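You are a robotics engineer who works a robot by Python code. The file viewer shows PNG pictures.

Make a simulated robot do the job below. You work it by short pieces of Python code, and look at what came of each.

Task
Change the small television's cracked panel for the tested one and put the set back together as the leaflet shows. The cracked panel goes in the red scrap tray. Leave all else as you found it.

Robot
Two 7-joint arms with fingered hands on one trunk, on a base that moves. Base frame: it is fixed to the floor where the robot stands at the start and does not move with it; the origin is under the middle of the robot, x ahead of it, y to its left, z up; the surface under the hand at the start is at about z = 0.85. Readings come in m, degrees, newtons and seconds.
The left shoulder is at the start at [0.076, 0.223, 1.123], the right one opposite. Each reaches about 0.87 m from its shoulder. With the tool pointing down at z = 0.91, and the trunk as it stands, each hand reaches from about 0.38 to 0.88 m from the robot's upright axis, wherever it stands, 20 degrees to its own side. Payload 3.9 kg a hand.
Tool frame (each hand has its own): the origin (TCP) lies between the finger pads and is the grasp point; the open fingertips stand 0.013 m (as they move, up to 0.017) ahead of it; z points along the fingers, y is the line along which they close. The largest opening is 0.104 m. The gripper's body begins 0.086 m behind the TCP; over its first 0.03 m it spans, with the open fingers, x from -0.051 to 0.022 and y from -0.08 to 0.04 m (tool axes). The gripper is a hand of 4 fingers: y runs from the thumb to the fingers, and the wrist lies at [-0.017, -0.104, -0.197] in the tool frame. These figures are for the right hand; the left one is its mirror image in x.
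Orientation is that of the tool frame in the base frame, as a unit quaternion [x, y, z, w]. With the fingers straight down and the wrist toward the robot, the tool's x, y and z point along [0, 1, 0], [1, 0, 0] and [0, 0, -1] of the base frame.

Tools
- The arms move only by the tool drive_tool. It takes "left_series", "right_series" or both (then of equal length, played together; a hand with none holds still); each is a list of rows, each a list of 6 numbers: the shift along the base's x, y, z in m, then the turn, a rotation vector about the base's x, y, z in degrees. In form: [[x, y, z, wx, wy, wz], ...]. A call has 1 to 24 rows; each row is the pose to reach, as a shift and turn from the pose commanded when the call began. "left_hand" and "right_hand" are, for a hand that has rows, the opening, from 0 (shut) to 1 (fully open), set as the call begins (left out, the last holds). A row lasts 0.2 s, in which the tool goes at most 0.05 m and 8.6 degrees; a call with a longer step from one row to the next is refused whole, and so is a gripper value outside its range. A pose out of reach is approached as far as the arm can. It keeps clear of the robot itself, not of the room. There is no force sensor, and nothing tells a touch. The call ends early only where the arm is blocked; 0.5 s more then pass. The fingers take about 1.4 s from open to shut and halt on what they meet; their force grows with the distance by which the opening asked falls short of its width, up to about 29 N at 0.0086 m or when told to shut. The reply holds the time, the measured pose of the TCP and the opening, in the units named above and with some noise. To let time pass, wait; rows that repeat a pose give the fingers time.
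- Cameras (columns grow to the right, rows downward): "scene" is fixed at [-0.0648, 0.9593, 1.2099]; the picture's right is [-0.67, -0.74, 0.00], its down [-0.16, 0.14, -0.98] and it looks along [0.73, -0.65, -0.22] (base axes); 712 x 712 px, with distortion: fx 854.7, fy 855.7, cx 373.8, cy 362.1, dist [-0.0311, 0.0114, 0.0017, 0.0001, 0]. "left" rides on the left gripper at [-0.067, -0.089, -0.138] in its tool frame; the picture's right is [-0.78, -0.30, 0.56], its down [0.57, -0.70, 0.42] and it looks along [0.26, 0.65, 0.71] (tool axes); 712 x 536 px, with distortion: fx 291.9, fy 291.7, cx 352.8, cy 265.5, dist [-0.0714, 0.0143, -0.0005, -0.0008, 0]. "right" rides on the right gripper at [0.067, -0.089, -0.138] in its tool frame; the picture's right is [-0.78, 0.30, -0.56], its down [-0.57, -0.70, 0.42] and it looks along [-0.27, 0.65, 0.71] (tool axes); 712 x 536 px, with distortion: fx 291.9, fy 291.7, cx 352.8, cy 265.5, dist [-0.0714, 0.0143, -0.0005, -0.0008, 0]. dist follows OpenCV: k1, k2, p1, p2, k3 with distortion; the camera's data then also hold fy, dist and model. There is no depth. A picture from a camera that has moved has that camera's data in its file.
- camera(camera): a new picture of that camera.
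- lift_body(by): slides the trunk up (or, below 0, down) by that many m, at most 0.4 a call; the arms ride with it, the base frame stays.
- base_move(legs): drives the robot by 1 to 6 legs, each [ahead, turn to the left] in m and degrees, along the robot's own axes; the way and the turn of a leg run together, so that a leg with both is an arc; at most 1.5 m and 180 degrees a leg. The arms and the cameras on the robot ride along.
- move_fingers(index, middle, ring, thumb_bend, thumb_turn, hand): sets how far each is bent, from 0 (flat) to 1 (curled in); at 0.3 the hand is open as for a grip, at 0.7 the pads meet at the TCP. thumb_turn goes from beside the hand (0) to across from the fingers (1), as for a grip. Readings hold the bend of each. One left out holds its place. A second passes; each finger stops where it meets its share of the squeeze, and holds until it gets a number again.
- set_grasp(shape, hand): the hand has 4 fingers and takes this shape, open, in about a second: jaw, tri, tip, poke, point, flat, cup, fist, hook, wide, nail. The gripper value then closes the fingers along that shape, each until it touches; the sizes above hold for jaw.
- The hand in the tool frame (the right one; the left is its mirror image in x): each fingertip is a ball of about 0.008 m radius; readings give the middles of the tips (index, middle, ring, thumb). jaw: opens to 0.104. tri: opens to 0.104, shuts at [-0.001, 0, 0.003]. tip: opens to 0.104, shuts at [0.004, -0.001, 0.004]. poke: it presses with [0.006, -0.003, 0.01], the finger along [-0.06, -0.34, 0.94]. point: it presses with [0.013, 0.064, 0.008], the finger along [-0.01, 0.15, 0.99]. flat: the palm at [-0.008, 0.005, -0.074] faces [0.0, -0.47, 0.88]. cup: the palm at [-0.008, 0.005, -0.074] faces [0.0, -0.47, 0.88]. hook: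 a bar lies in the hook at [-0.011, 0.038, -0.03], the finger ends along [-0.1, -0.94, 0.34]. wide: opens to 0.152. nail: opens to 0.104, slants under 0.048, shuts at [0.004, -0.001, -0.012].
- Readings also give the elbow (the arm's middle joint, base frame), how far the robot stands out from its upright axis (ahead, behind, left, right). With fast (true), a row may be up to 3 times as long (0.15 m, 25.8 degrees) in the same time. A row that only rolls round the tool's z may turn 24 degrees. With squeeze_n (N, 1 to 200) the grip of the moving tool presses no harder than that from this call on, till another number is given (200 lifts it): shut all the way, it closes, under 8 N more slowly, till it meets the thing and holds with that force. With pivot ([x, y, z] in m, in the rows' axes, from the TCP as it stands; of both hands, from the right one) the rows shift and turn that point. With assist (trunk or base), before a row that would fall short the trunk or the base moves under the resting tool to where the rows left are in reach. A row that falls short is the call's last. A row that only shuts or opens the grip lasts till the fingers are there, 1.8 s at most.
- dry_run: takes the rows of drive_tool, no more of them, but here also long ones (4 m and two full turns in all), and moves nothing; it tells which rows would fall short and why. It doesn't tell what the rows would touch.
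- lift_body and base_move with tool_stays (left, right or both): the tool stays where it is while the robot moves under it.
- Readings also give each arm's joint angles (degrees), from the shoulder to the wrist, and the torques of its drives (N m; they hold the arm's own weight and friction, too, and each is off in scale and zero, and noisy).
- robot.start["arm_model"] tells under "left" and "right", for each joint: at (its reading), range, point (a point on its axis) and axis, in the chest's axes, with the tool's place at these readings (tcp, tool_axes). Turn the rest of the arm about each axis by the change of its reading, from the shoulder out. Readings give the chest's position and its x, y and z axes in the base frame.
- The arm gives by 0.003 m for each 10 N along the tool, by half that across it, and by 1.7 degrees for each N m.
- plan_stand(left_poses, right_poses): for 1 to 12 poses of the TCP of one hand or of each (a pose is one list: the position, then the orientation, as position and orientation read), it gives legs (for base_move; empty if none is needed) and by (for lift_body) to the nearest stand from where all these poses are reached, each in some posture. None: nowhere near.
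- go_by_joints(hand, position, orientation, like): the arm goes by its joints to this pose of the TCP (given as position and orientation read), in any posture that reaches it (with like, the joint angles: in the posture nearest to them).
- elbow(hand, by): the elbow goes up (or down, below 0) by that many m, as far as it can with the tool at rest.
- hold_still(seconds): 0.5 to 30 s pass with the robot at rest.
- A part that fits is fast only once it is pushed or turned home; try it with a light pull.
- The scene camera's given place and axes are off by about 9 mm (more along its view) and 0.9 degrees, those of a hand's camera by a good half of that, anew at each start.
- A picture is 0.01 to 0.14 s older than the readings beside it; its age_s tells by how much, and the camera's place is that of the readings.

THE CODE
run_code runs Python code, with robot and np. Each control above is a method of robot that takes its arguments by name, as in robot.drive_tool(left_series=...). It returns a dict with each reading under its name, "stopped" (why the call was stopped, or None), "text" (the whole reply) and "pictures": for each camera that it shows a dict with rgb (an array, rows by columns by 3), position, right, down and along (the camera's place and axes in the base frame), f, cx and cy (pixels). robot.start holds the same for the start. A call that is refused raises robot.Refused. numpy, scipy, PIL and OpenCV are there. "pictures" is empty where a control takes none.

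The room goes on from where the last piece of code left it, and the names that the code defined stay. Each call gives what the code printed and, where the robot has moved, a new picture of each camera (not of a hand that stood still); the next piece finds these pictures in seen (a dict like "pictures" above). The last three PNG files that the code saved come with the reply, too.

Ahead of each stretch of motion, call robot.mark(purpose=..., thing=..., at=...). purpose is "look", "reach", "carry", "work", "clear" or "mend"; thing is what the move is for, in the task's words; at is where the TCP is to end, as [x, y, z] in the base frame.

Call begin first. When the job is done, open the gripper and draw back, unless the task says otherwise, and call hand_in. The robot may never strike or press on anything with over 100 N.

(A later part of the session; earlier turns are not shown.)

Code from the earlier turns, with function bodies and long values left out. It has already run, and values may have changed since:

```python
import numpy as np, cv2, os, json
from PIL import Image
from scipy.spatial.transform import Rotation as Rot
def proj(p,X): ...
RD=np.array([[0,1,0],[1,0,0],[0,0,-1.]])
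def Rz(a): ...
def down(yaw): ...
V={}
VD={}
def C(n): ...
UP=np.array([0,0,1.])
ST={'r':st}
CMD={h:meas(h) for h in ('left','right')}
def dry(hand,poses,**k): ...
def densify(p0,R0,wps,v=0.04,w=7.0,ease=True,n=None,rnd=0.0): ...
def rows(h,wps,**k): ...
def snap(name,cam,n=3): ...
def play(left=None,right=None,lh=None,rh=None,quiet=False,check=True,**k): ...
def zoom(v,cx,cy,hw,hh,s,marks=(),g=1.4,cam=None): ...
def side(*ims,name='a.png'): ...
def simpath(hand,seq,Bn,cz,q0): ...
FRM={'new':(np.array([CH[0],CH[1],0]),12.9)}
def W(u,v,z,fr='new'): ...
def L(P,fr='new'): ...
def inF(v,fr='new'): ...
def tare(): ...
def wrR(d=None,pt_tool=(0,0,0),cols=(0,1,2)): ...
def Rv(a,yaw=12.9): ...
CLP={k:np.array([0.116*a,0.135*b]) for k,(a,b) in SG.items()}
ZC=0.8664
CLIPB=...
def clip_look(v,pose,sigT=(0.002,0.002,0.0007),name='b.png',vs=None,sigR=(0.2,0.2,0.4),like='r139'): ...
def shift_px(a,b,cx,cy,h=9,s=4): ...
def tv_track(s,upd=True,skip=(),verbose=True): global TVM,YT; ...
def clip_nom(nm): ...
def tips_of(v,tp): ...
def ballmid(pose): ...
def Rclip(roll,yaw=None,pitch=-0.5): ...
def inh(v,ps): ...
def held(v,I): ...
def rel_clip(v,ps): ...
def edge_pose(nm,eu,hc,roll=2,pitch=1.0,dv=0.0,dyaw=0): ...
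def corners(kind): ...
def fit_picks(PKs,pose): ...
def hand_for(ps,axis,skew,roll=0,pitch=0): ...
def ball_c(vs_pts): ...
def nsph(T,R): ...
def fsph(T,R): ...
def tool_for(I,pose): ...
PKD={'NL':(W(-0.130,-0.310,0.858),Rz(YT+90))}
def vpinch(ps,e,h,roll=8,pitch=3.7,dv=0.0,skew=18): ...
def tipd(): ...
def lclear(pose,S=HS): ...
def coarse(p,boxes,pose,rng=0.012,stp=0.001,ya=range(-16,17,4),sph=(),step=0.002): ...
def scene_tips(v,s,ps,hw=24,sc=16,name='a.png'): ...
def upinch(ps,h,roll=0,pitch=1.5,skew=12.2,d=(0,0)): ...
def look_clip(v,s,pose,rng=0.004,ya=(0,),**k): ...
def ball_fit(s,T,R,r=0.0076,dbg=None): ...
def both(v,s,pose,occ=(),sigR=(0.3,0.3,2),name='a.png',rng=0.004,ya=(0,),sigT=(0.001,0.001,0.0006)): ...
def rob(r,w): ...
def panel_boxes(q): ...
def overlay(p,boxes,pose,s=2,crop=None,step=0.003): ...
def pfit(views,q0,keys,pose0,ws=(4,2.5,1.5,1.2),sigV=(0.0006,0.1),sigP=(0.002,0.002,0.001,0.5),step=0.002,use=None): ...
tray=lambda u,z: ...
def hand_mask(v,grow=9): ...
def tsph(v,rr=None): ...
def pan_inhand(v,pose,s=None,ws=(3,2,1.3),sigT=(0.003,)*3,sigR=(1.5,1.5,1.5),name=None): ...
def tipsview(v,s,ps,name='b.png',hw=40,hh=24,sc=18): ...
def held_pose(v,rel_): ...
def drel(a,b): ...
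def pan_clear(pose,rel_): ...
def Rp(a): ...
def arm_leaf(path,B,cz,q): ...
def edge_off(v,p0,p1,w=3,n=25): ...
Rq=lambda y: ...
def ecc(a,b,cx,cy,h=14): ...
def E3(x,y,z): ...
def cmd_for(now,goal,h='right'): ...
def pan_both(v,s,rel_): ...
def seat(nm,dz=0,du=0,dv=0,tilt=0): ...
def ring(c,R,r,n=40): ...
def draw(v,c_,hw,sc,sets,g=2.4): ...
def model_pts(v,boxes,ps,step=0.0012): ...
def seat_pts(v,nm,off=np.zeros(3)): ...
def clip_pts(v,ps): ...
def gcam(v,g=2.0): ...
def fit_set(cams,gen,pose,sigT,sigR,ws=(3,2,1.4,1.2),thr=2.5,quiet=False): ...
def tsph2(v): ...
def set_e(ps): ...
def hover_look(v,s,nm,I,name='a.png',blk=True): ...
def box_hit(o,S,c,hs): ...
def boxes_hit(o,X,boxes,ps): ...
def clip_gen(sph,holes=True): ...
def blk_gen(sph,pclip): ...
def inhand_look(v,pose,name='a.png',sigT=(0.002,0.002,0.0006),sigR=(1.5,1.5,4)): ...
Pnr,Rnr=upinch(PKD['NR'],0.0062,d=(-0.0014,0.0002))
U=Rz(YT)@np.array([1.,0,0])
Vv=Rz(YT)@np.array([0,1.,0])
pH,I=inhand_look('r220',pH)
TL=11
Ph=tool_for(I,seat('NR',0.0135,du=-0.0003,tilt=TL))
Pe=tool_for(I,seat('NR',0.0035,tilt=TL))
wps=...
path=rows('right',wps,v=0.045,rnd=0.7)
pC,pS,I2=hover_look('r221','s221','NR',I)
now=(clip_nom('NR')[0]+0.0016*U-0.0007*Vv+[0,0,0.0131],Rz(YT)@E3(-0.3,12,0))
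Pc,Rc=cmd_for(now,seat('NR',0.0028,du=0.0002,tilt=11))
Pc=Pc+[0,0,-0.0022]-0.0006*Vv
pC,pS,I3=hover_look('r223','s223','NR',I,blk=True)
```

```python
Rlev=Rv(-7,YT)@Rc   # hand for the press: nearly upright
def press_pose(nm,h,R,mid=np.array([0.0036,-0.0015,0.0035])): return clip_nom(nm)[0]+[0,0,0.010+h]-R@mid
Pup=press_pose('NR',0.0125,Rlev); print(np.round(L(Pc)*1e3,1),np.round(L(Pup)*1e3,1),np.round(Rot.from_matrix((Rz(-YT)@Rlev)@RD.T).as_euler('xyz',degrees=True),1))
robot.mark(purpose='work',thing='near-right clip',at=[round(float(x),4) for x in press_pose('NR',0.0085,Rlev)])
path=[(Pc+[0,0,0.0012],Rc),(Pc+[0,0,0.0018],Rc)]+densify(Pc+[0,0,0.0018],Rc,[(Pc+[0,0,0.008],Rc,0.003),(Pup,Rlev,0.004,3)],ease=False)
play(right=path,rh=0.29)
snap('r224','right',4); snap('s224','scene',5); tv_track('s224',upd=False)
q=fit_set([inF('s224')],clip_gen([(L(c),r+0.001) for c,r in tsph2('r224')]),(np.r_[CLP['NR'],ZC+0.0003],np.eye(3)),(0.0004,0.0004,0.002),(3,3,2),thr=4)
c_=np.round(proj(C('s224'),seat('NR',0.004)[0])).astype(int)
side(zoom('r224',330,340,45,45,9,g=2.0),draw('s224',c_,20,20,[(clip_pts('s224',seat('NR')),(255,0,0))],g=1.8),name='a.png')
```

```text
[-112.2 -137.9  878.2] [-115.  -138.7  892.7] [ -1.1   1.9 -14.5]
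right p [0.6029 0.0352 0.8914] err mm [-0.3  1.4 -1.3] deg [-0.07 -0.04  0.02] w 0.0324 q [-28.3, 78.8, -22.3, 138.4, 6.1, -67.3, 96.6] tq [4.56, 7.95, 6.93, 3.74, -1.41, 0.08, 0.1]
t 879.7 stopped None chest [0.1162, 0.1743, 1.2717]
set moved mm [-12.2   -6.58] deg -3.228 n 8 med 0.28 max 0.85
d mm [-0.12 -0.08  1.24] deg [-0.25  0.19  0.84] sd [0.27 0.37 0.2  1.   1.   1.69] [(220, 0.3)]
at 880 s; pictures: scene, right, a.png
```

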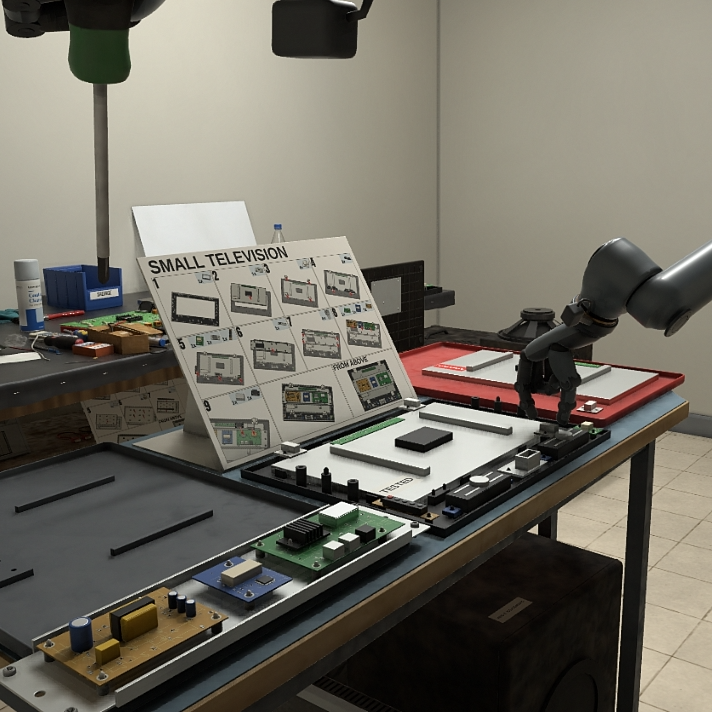

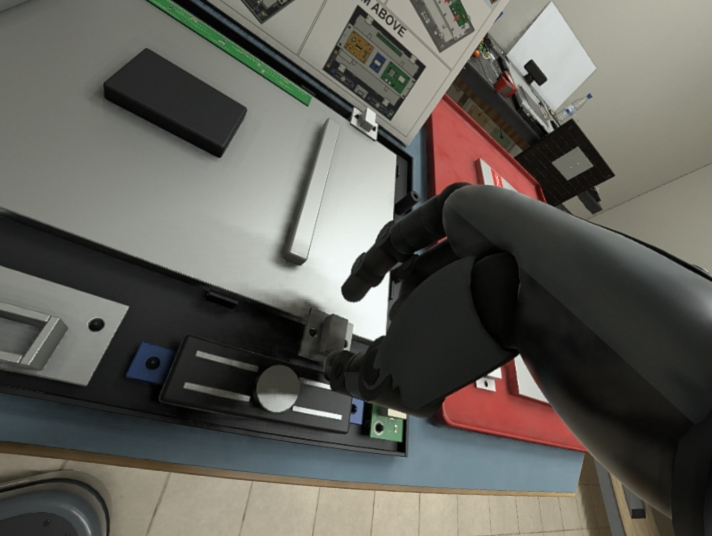

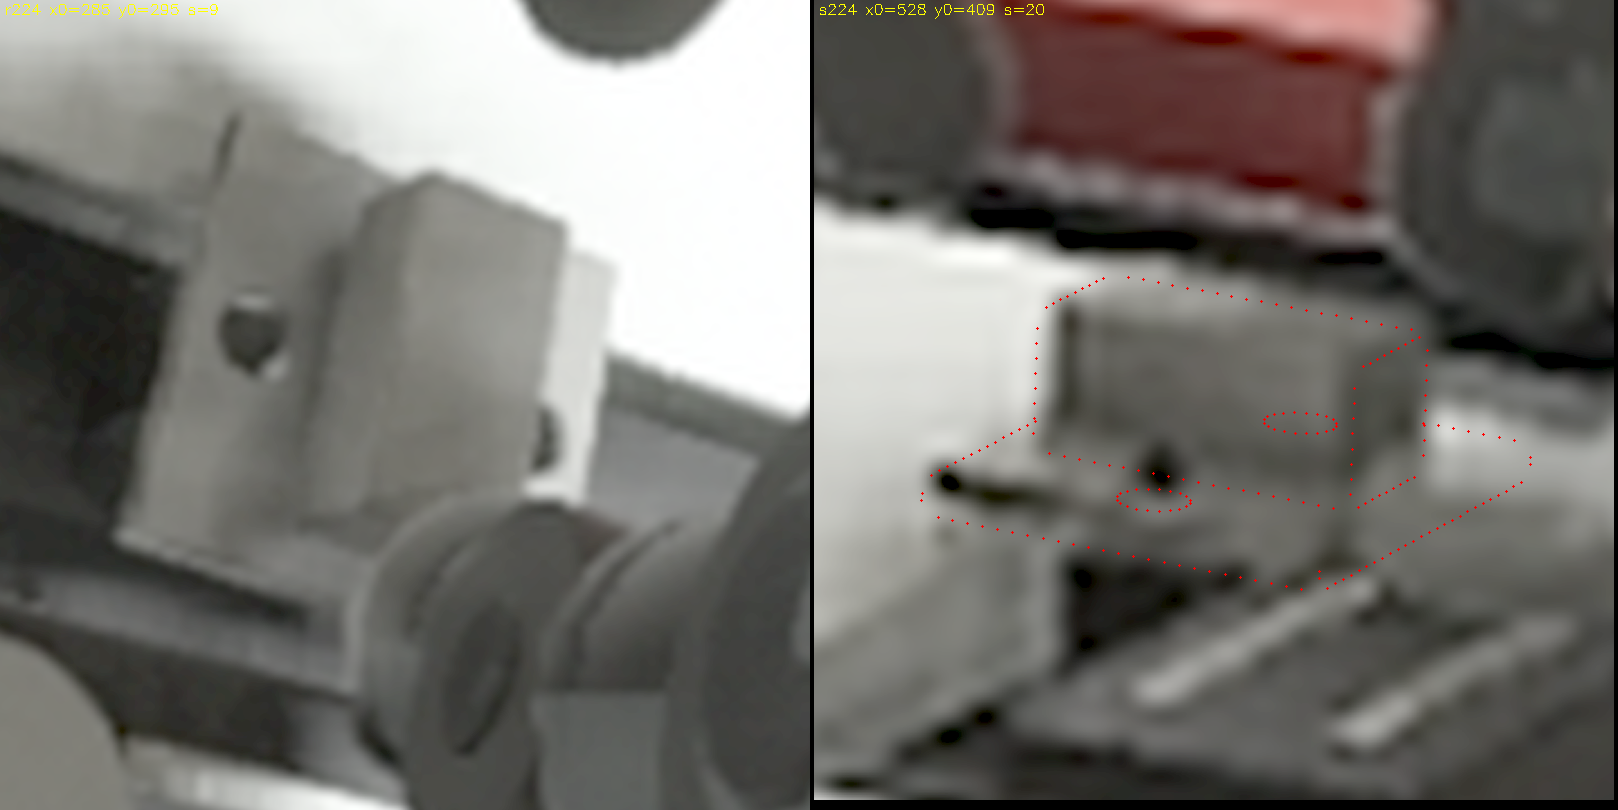

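```python
mid=np.array([0.0036,-0.0025,0.0035]); Rlev=Rv(-2.5,YT)@Rlev
P1=press_pose('NR',0.0145,Rlev,mid)-0.001*Vv
play(right=[(P1,Rlev)]*3,rh=0.0,squeeze_n=15); print(ST['r']['right_fingertips']); tare()
P2=press_pose('NR',0.0022,Rlev,mid)-0.001*Vv
play(right=rows('right',[(P2,Rlev,0.002)],ease=False)); print(np.round(wrR(),1),ST['r']['right_fingertips'])
snap('r225','right',3); snap('s225','scene',5)
q=fit_set([inF('s225')],clip_gen([(L(c),r+0.002) for c,r in tsph2('r225')]),(np.r_[CLP['NR'],ZC+0.0003],np.eye(3)),(0.0004,0.0004,0.002),(3,3,2),thr=4)
side(zoom('r225',330,340,45,45,9,g=2.0),draw('s225',c_,20,20,[(clip_pts('s225',seat('NR')),(255,0,0))],g=1.8),name='a.png')
```

```text
right p [0.6051 0.0342 0.8952] err mm [0.9 1.5 0.4] deg [-0.12 -0.18  0.04] w 0.0148 q [-30.6, 78.4, -21.5, 138.4, 1.8, -66.2, 98.3] tq [4.12, 7.25, 5.65, 3.67, -1.31, -0.2, -0.12]
t 880.7 stopped None chest [0.1162, 0.1744, 1.2713]
[[0.0072, 0.0141, 0.0038], [-0.0107, -0.0029, -0.0457], [-0.0304, -0.0069, -0.0528], [-0.0001, -0.015, 0.003]]
right p [0.6037 0.0336 0.8889] err mm [-0.5  0.9  6.4] deg [ 0.12 -0.43  0.04] w 0.0 q [-29.9, 77.3, -22.8, 137.3, 0.5, -65.7, 98.2] tq [0.55, 7.66, 2.03, 0.96, 0.31, 0.01, -0.18]
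t 883.0 stopped None chest [0.1129, 0.1729, 1.272]
[-1.5 -0.8 13.3  0.   0.   0. ] [[0.0069, 0.0012, 0.0029], [-0.0119, -0.0018, -0.0571], [-0.0296, -0.0049, -0.0639], [-0.0033, -0.0024, 0.0017]]
d mm [-0.13 -0.07  0.31] deg [-1.06  1.29  1.03] sd [0.26 0.37 0.24 1.2  0.91 1.59] [(203, 0.3)]
at 883 s; pictures: scene, right, a.png
```

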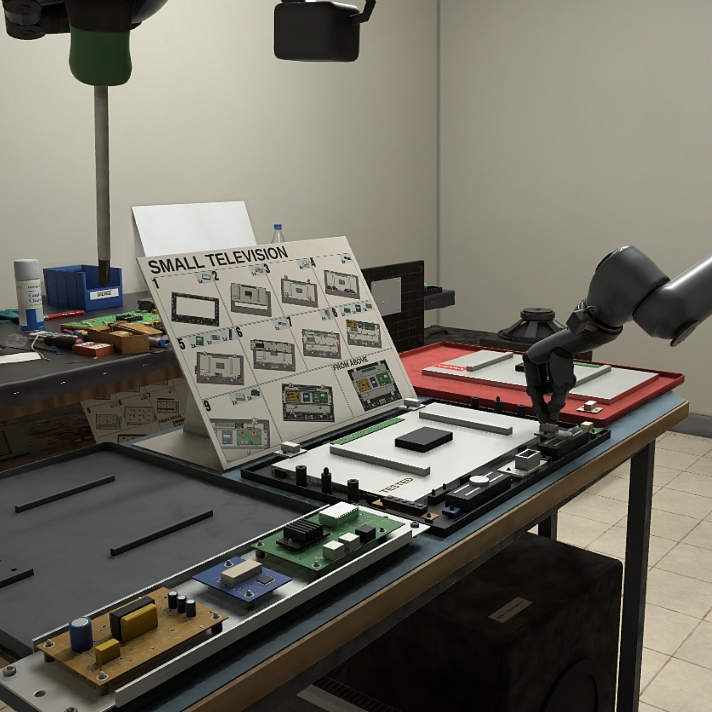

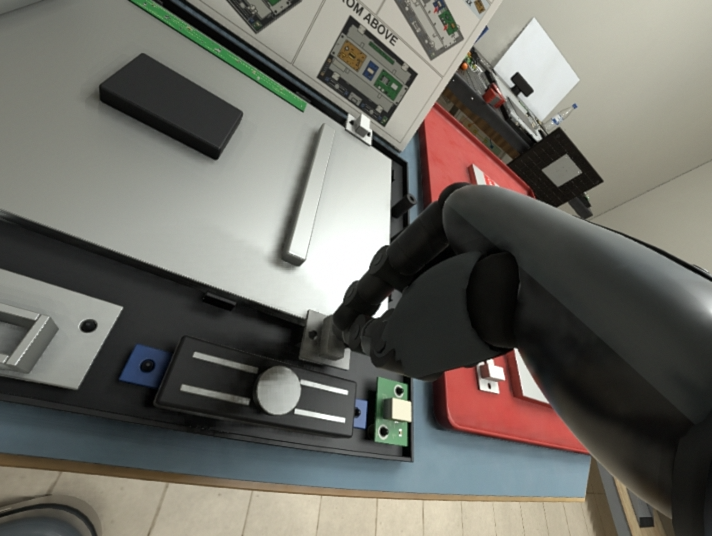

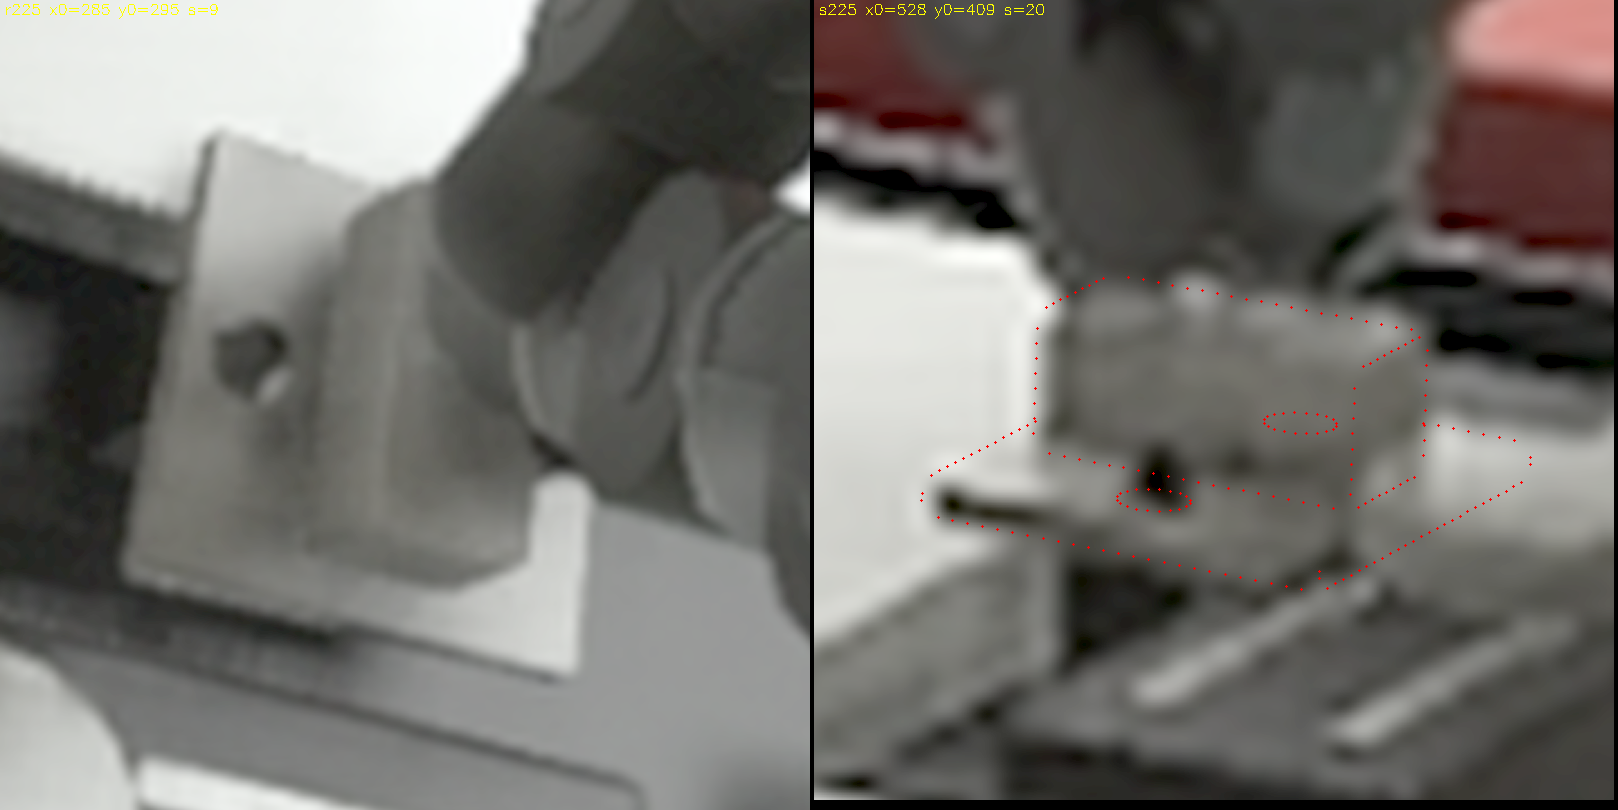

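```python
print([k for k in V if k[0]=='s' and k[1:].isdigit() and 130<=int(k[1:])<=165])
for s_,fr_ in(('s138','new0'),('s153','new1'),('s158','new1'),('s160','new1')):
    if s_ in V:
        print(s_); q=fit_set([inF(s_,fr_)],clip_gen([]),(np.r_[CLP['NR'],ZC+0.0003],np.eye(3)),(0.0004,0.0004,0.002),(3,3,2),thr=4)
def nomview(s_,fr_,nm,sc=16):
    ps=(W(*(CLP[nm]+[0.0003,0.0001]),ZC+0.0003,fr_),Rz(FRM[fr_][1])); return draw(s_,proj(C(s_),ps[0]+[0,0,0.004]),19,sc,[(clip_pts(s_,ps),(255,0,0))],g=1.8)
side(nomview('s138','new0','NR'),nomview('s224','new','NR'),nomview('s225','new','NR'),name='a.png')
```

```text
['s130', 's131', 's132', 's133', 's134', 's135', 's136', 's137', 's138', 's139', 's140', 's141', 's142', 's144', 's146', 's147', 's148', 's149', 's151', 's152', 's153', 's154', 's155', 's156', 's157', 's158', 's160', 's161', 's162', 's163', 's164', 's165']
s138
d mm [0.1  0.02 0.67] deg [ 3.82  4.41 -0.62] sd [0.27 0.38 0.23 0.95 0.94 1.54] [(197, 0.27)]
s153
d mm [0.1  0.02 0.67] deg [ 3.86  4.63 -0.58] sd [0.27 0.38 0.23 0.95 0.91 1.49] [(203, 0.29)]
s158
d mm [0.1  0.02 0.68] deg [ 3.86  4.63 -0.58] sd [0.27 0.38 0.23 0.94 0.91 1.49] [(203, 0.28)]
s160
d mm [0.09 0.02 0.61] deg [ 3.75  4.93 -0.58] sd [0.27 0.38 0.23 0.95 0.91 1.47] [(206, 0.28)]
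at 883 s; pictures: a.png
```

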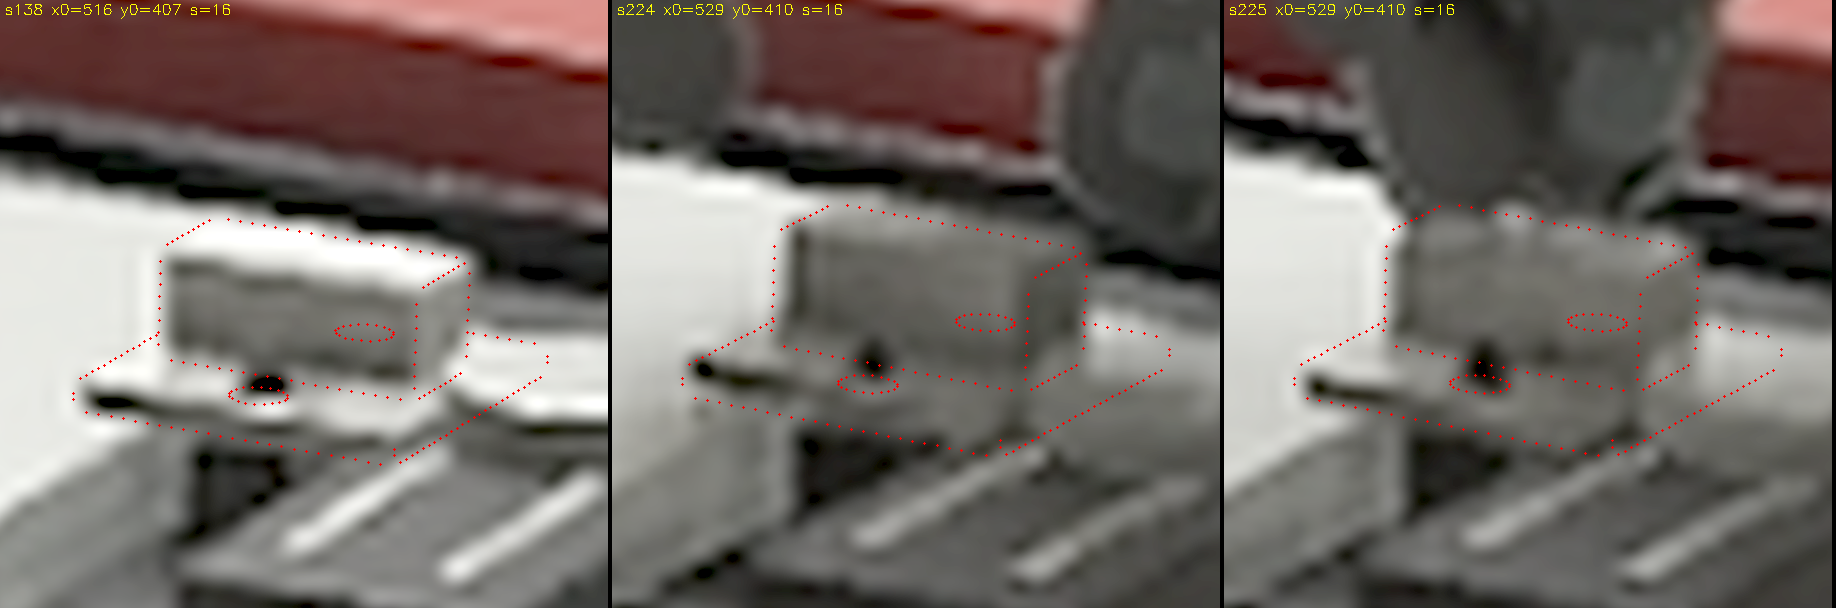

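```python
ks=[k for k in V if V[k]['cam']=='scene']; print(ks[:12],len(ks))
side(nomview(ks[0],'old','NR'),nomview(ks[0],'old','NL'),nomview('s225','new','NR'),name='a.png')
for nm in('NR','NL','FR','FL'):
    print(nm); q=fit_set([inF(ks[0],'old')],clip_gen([]),(np.r_[CLP[nm],ZC+0.0003],np.eye(3)),(0.0004,0.0004,0.002),(3,3,2),thr=4)
```

```text
['s0', 's2', 's3', 's7', 's11', 's12', 's13', 's14', 's15', 's16', 's17', 's18'] 206
NR
d mm [0.16 0.08 0.51] deg [-0.79 -0.63  0.04] sd [0.28 0.37 0.2  1.07 0.88 1.65] [(197, 0.26)]
NL
d mm [0.06 0.02 0.19] deg [-1.56 -0.1  -0.16] sd [0.28 0.35 0.21 0.83 0.77 1.36] [(212, 0.2)]
FR
d mm [0.29 0.2  0.02] deg [ 0.09  2.52 -0.91] sd [0.32 0.36 0.21 1.14 1.   1.46] [(212, 0.35)]
FL
d mm [ 0.13  0.13 -0.53] deg [-0.58  0.45  0.47] sd [0.32 0.32 0.18 0.74 0.71 1.33] [(239, 0.13)]
at 883 s; pictures: a.png
```

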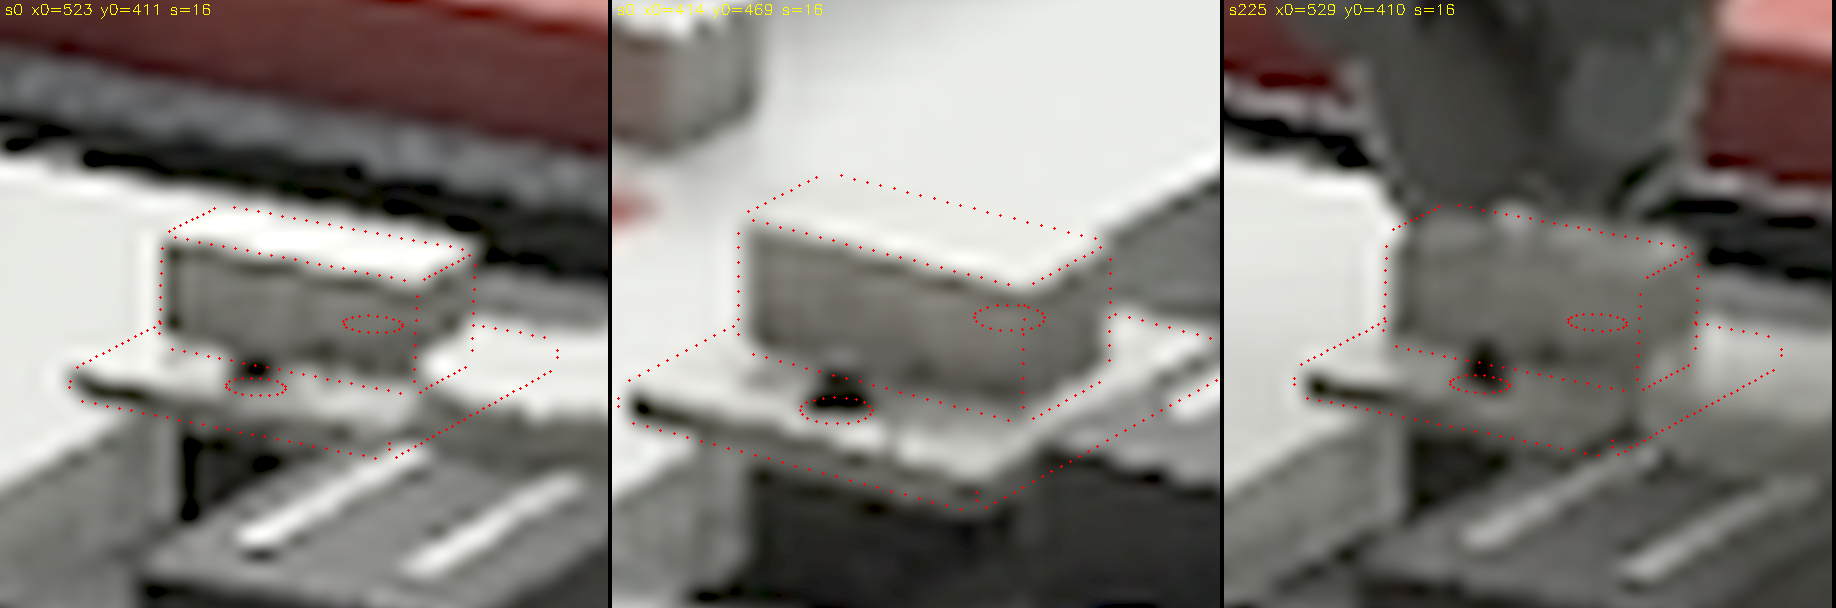

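```python
Pnl,Rnl=upinch(PKD['NL'],0.0068,d=(-0.0005,0))
robot.mark(purpose='clear',thing='near-right clip',at=[round(float(x),4) for x in P2+[0,0,0.025]])
play(right=rows('right',[(P2+[0,0,0.009],Rlev,0.004),(P2+[0,0,0.028]-0.008*Vv,Rz(6)@Rlev,0.012)],ease=False))
snap('r226','right',4); snap('s226','scene',5); tv_track('s226'); U=Rz(YT)@np.array([1.,0,0]); Vv=Rz(YT)@np.array([0,1.,0])
q=fit_set([inF('s226')],clip_gen([]),(np.r_[CLP['NR'],ZC+0.0003],np.eye(3)),(0.0004,0.0004,0.002),(3,3,2),thr=4)
side(nomview('s0','old','NR'),nomview('s226','new','NR'),zoom('r226',*np.round(proj(C('r226'),seat('NR')[0])),38,38,8,g=2.0),name='a.png')
B_=ST['r']['robot x, y, heading']; q_=ST['r']['right_joint angles']; cz=ST['r']['chest position'][2]
Pt2=tool_for(I,seat('NL',0.003,tilt=11))
print(simpath('right',[CMD['right'],(Pnl+[0,0,0.04],Rnl),(Pnl,Rnl),(Pnl+[0,0,0.04],Rnl),(Pt2[0]+[0,0,0.03],Pt2[1]),Pt2],B_,cz,q_))
print(dry('right',[(Pnl+[0,0,0.04],Rnl),(Pnl,Rnl),(Pnl+[0,0,0.04],Rnl),(Pt2[0]+[0,0,0.03],Pt2[1]),Pt2]))
```

```text
right p [0.6083 0.0234 0.9089] err mm [ 2.7 -1.4 -1.6] deg [ 0.02  0.16 -0.05] w 0.0 q [-40.5, 84.3, -10.9, 139.7, 4.5, -57.8, 96.1] tq [4.39, 6.14, 6.13, 3.3, -1.37, -0.03, 0.0]
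t 884.3 stopped None chest [0.115, 0.1739, 1.2713]
set moved mm [-12.33  -6.57] deg -3.251 n 9 med 0.27 max 0.89
d mm [-0.03 -0.02  0.49] deg [-1.61  0.28  0.39] sd [0.26 0.37 0.22 1.17 0.87 1.56] [(215, 0.23)]
(2, [[-41, 83, -11, 140, 4, -58, 95], [-38, 75, 22, 98, 118, -68, -84], [-32, 71, 14, 95, 114, -67, -86], [-36, 71, 23, 99, 114, -71, -83], [19, 27, -50, 118, 4, -110, 87], [17, 27, -52, 115, 3, -105, 88]])
every row is in reach
right fingertips at the last pose, as now bent (base frame): [[0.565, 0.308, 0.876], [0.57, 0.293, 0.937], [0.567, 0.275, 0.946], [0.56, 0.298, 0.879]]
at 884 s; pictures: scene, right, a.png
```

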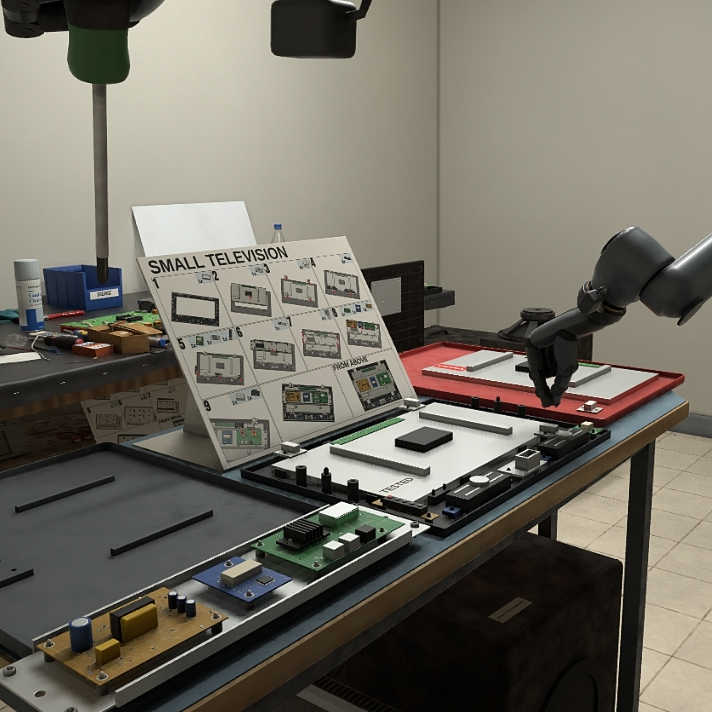

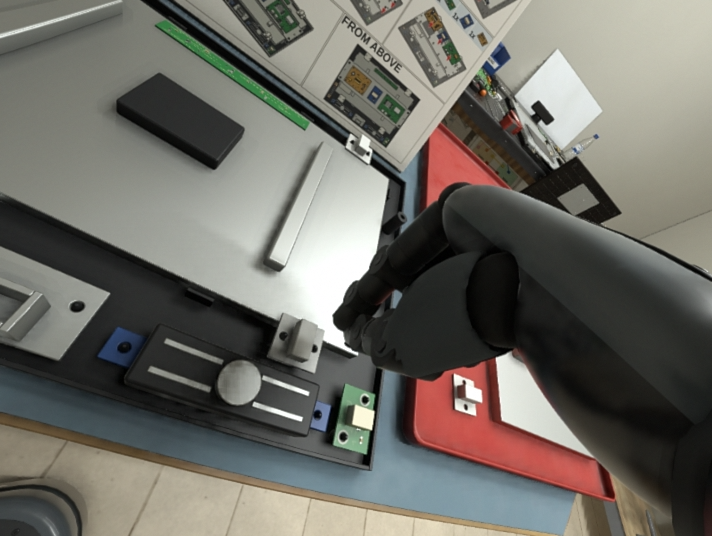

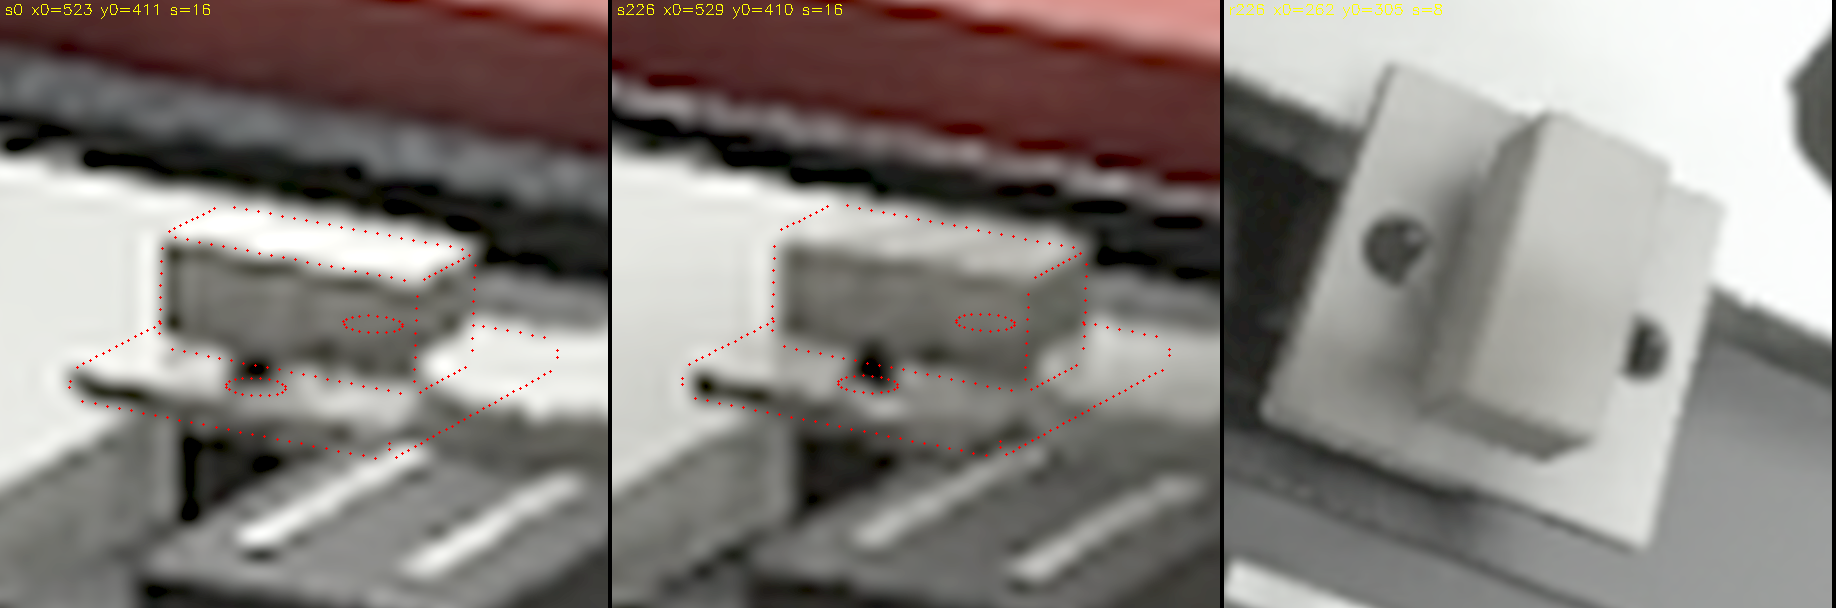

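```python
def dowel_view(v,nm,sc=22,fr='new'):
    VD.setdefault(v,np.zeros(6)); ps0=(W(*(CLP[nm]+[0.0003,0.0001]),ZC+0.0003,fr),Rz(FRM[fr][1])); c0=coarse(gcam(v),CLIPB,ps0,rng=0.003,ya=(0,))
    ps=fit_set([gcam(v)],clip_gen([]),c0,(0.002,0.002,0.0005),(2,2,2)); ims=[]
    for s_ in(1,-1):
        c=ps[0]+ps[1]@[0,s_*0.011,0]; ims.append(draw(v,proj(C(v),c),10,sc,[(ring(c,ps[1],0.0025,24),(255,0,0)),(c+np.arange(0,0.0051,0.001)[:,None]*UP,(0,255,0))],g=2.2))
    return np.hstack(ims)
Image.fromarray(np.vstack([np.hstack([dowel_view('r226','NR'),dowel_view('r224','NR')]),np.hstack([dowel_view('r182','FL',fr='new2'),dowel_view('r176','FR',fr='new2')])])).save('a.png')
```

```text
d mm [-0.7  -0.06 -0.06] deg [-0.46  0.43  0.64] sd [0.17 0.17 0.41 0.52 0.6  0.38] [(305, 0.21)]
d mm [-0.71  0.63  0.12] deg [-0.58 -0.52 -1.84] sd [0.17 0.22 0.41 0.61 0.87 0.47] [(258, 0.24)]
d mm [ 0.13  0.09 -0.19] deg [-0.19  1.02 -0.31] sd [0.21 0.21 0.41 0.57 0.79 0.5 ] [(272, 0.24)]
d mm [0.25 0.36 0.2 ] deg [-0.22 -0.09  0.02] sd [0.21 0.22 0.42 0.59 0.84 0.47] [(270, 0.27)]
at 884 s; pictures: a.png
```

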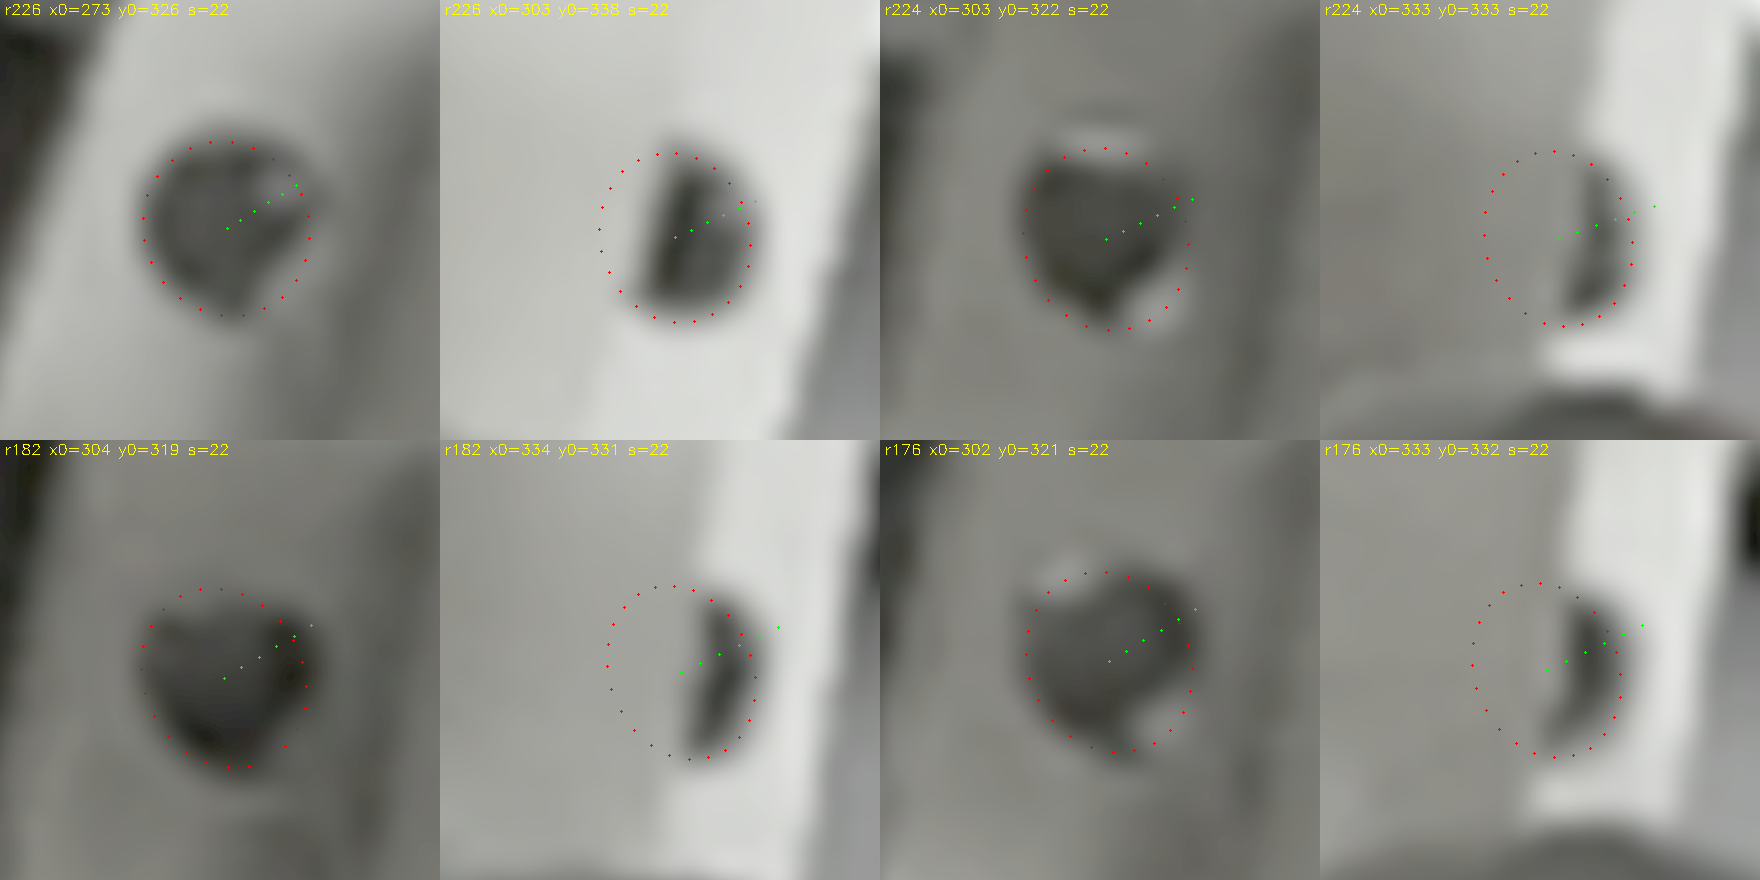

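```python
Pnl,Rnl=upinch(PKD['NL'],0.0066,d=(-0.0005,0))
robot.mark(purpose='reach',thing='near-left clip',at=[round(float(x),4) for x in Pnl])
wps=[(W(-0.105,-0.22,0.918),down(YT+35)),(Pnl+[0,0,0.034],Rnl),(Pnl+[0,0,0.012],Rnl,0.010),(Pnl+[0,0,0.004],Rnl,0.006),(Pnl,Rnl,0.004)]
path=rows('right',wps,v=0.04,w=8,rnd=0.7); print(len(path))
play(right=path,rh=0.30,squeeze_n=7)
snap('r227','right',3); snap('s227','scene',5); tare()
pH,I_=inhand_look('r227',PKD['NL'])
q=fit_set([inF('s227')],clip_gen([]),(np.r_[CLP['NR'],ZC+0.0003],np.eye(3)),(0.0004,0.0004,0.002),(3,3,2),thr=4)
```

```text
17
right p [ 0.6532 -0.1306  0.8679] err mm [0.5 0.3 0.7] deg [0.02 0.2  0.04] w 0.0297 q [-31.7, 71.8, 14.2, 94.6, 114.9, -67.1, -86.2] tq [3.61, 12.45, 7.99, 1.06, -0.17, 0.09, 0.06]
t 888.2 stopped None chest [0.1154, 0.1733, 1.2688]
d mm [-0.16  0.67  0.2 ] deg [ 0.27 -0.13 -0.44] sd [0.27 0.26 0.46 0.48 0.59 0.51] [(255, 0.25)]
clip [ -98.9 -311.9  857. ] [-0.5  0.  92.8] tips [[24.2, -1.5, 8.0], [-24.2, -2.6, 8.6]]
in hand [ 5.9 -1.9 11.7] [  0.1  -1.3 -11.7]
d mm [ 0.03 -0.    0.91] deg [3.34 1.33 0.32] sd [0.26 0.37 0.21 1.04 1.06 1.7 ] [(206, 0.4)]
at 888 s; pictures: scene, right, a.png
```

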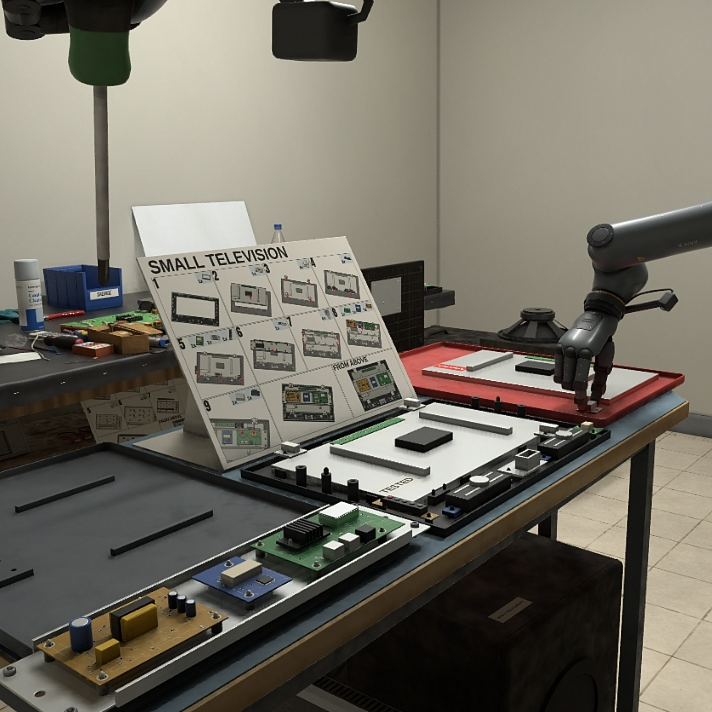

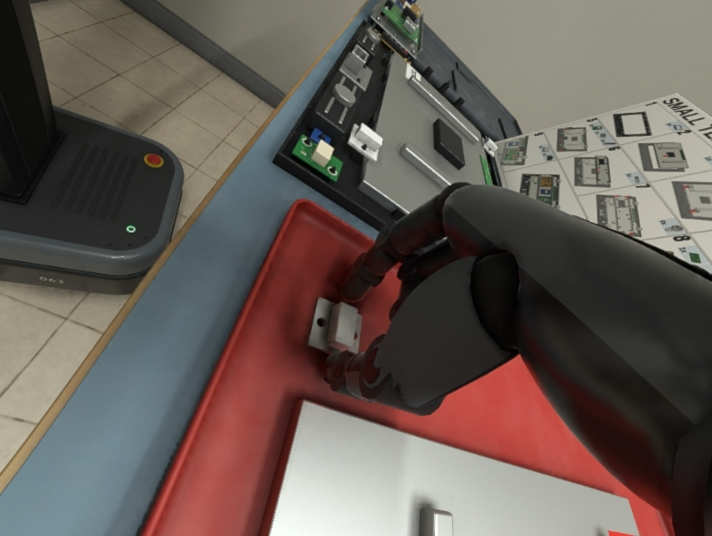

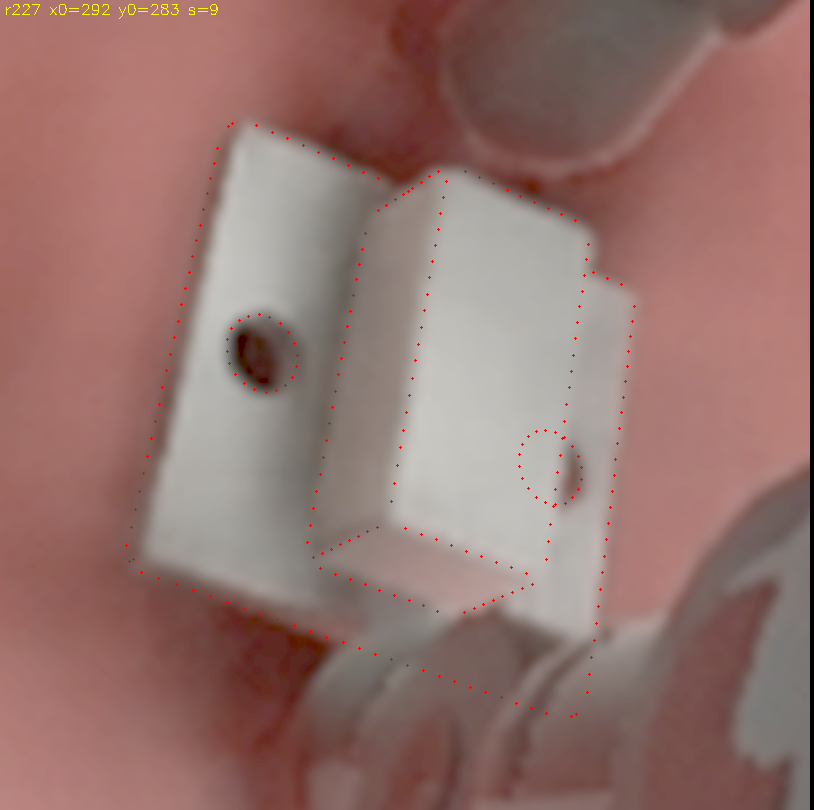

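```python
Pnl=Pnl+pH[1]@np.array([0,0.0016,-0.0008])
play(right=[(Pnl,Rnl)],quiet=True)
play(right=[(Pnl,Rnl)]*2,rh=0.0,squeeze_n=7)
print(tipd(),ST['r']['right_fingertips'],ST['r']['right_bend'],np.round(wrR(),1))
snap('r228','right',3); snap('s228','scene',5)
pH,I=inhand_look('r228',pH)
side(nomview('s0','old','NR'),nomview('s226','new','NR'),nomview('s228','new','NR'),name='b.png')
side(dowel_view('r227','NR',sc=20),zoom('r227',*np.round(proj(C('r227'),seat('NR')[0])),25,25,12,g=1.5),name='c.png')
```

```text
right p [ 0.65   -0.1318  0.8665] err mm [-1.1 -0.5  0.1] deg [-0.1   0.32 -0.19] w 0.0192 q [-32.2, 71.7, 14.5, 94.8, 114.9, -67.1, -86.3] tq [3.91, 11.8, 7.4, 2.05, 0.06, 0.12, -0.03]
t 890.5 stopped None chest [0.1152, 0.173, 1.2688]
36.1 [[0.0076, 0.0132, 0.0047], [-0.0106, -0.0023, -0.0519], [-0.0294, -0.0072, -0.0602], [-0.0009, -0.0219, 0.0034]] [0.66, 0.97, 0.99, 0.6, 1.0] [-0.3 -2.   2.2  0.   0.   0. ]
d mm [-0.1   0.38  0.12] deg [-0.03 -0.38  0.42] sd [0.25 0.28 0.47 0.49 0.81 0.5 ] [(207, 0.19)]
clip [ -99.2 -314.   857.1] [-0.5 -0.3 96.2] tips [[17.6, -0.6, 6.1], [-18.5, 0.4, 6.8]]
in hand [ 3.6 -4.  10.5] [  0.3  -0.9 -15.1]
d mm [ 0.17  0.62 -0.1 ] deg [ 1.65 -0.65  0.78] sd [0.18 0.81 0.4  0.76 0.65 0.7 ] [(255, 0.18)]
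at 891 s; pictures: scene, right, a.png, b.png, c.png
```

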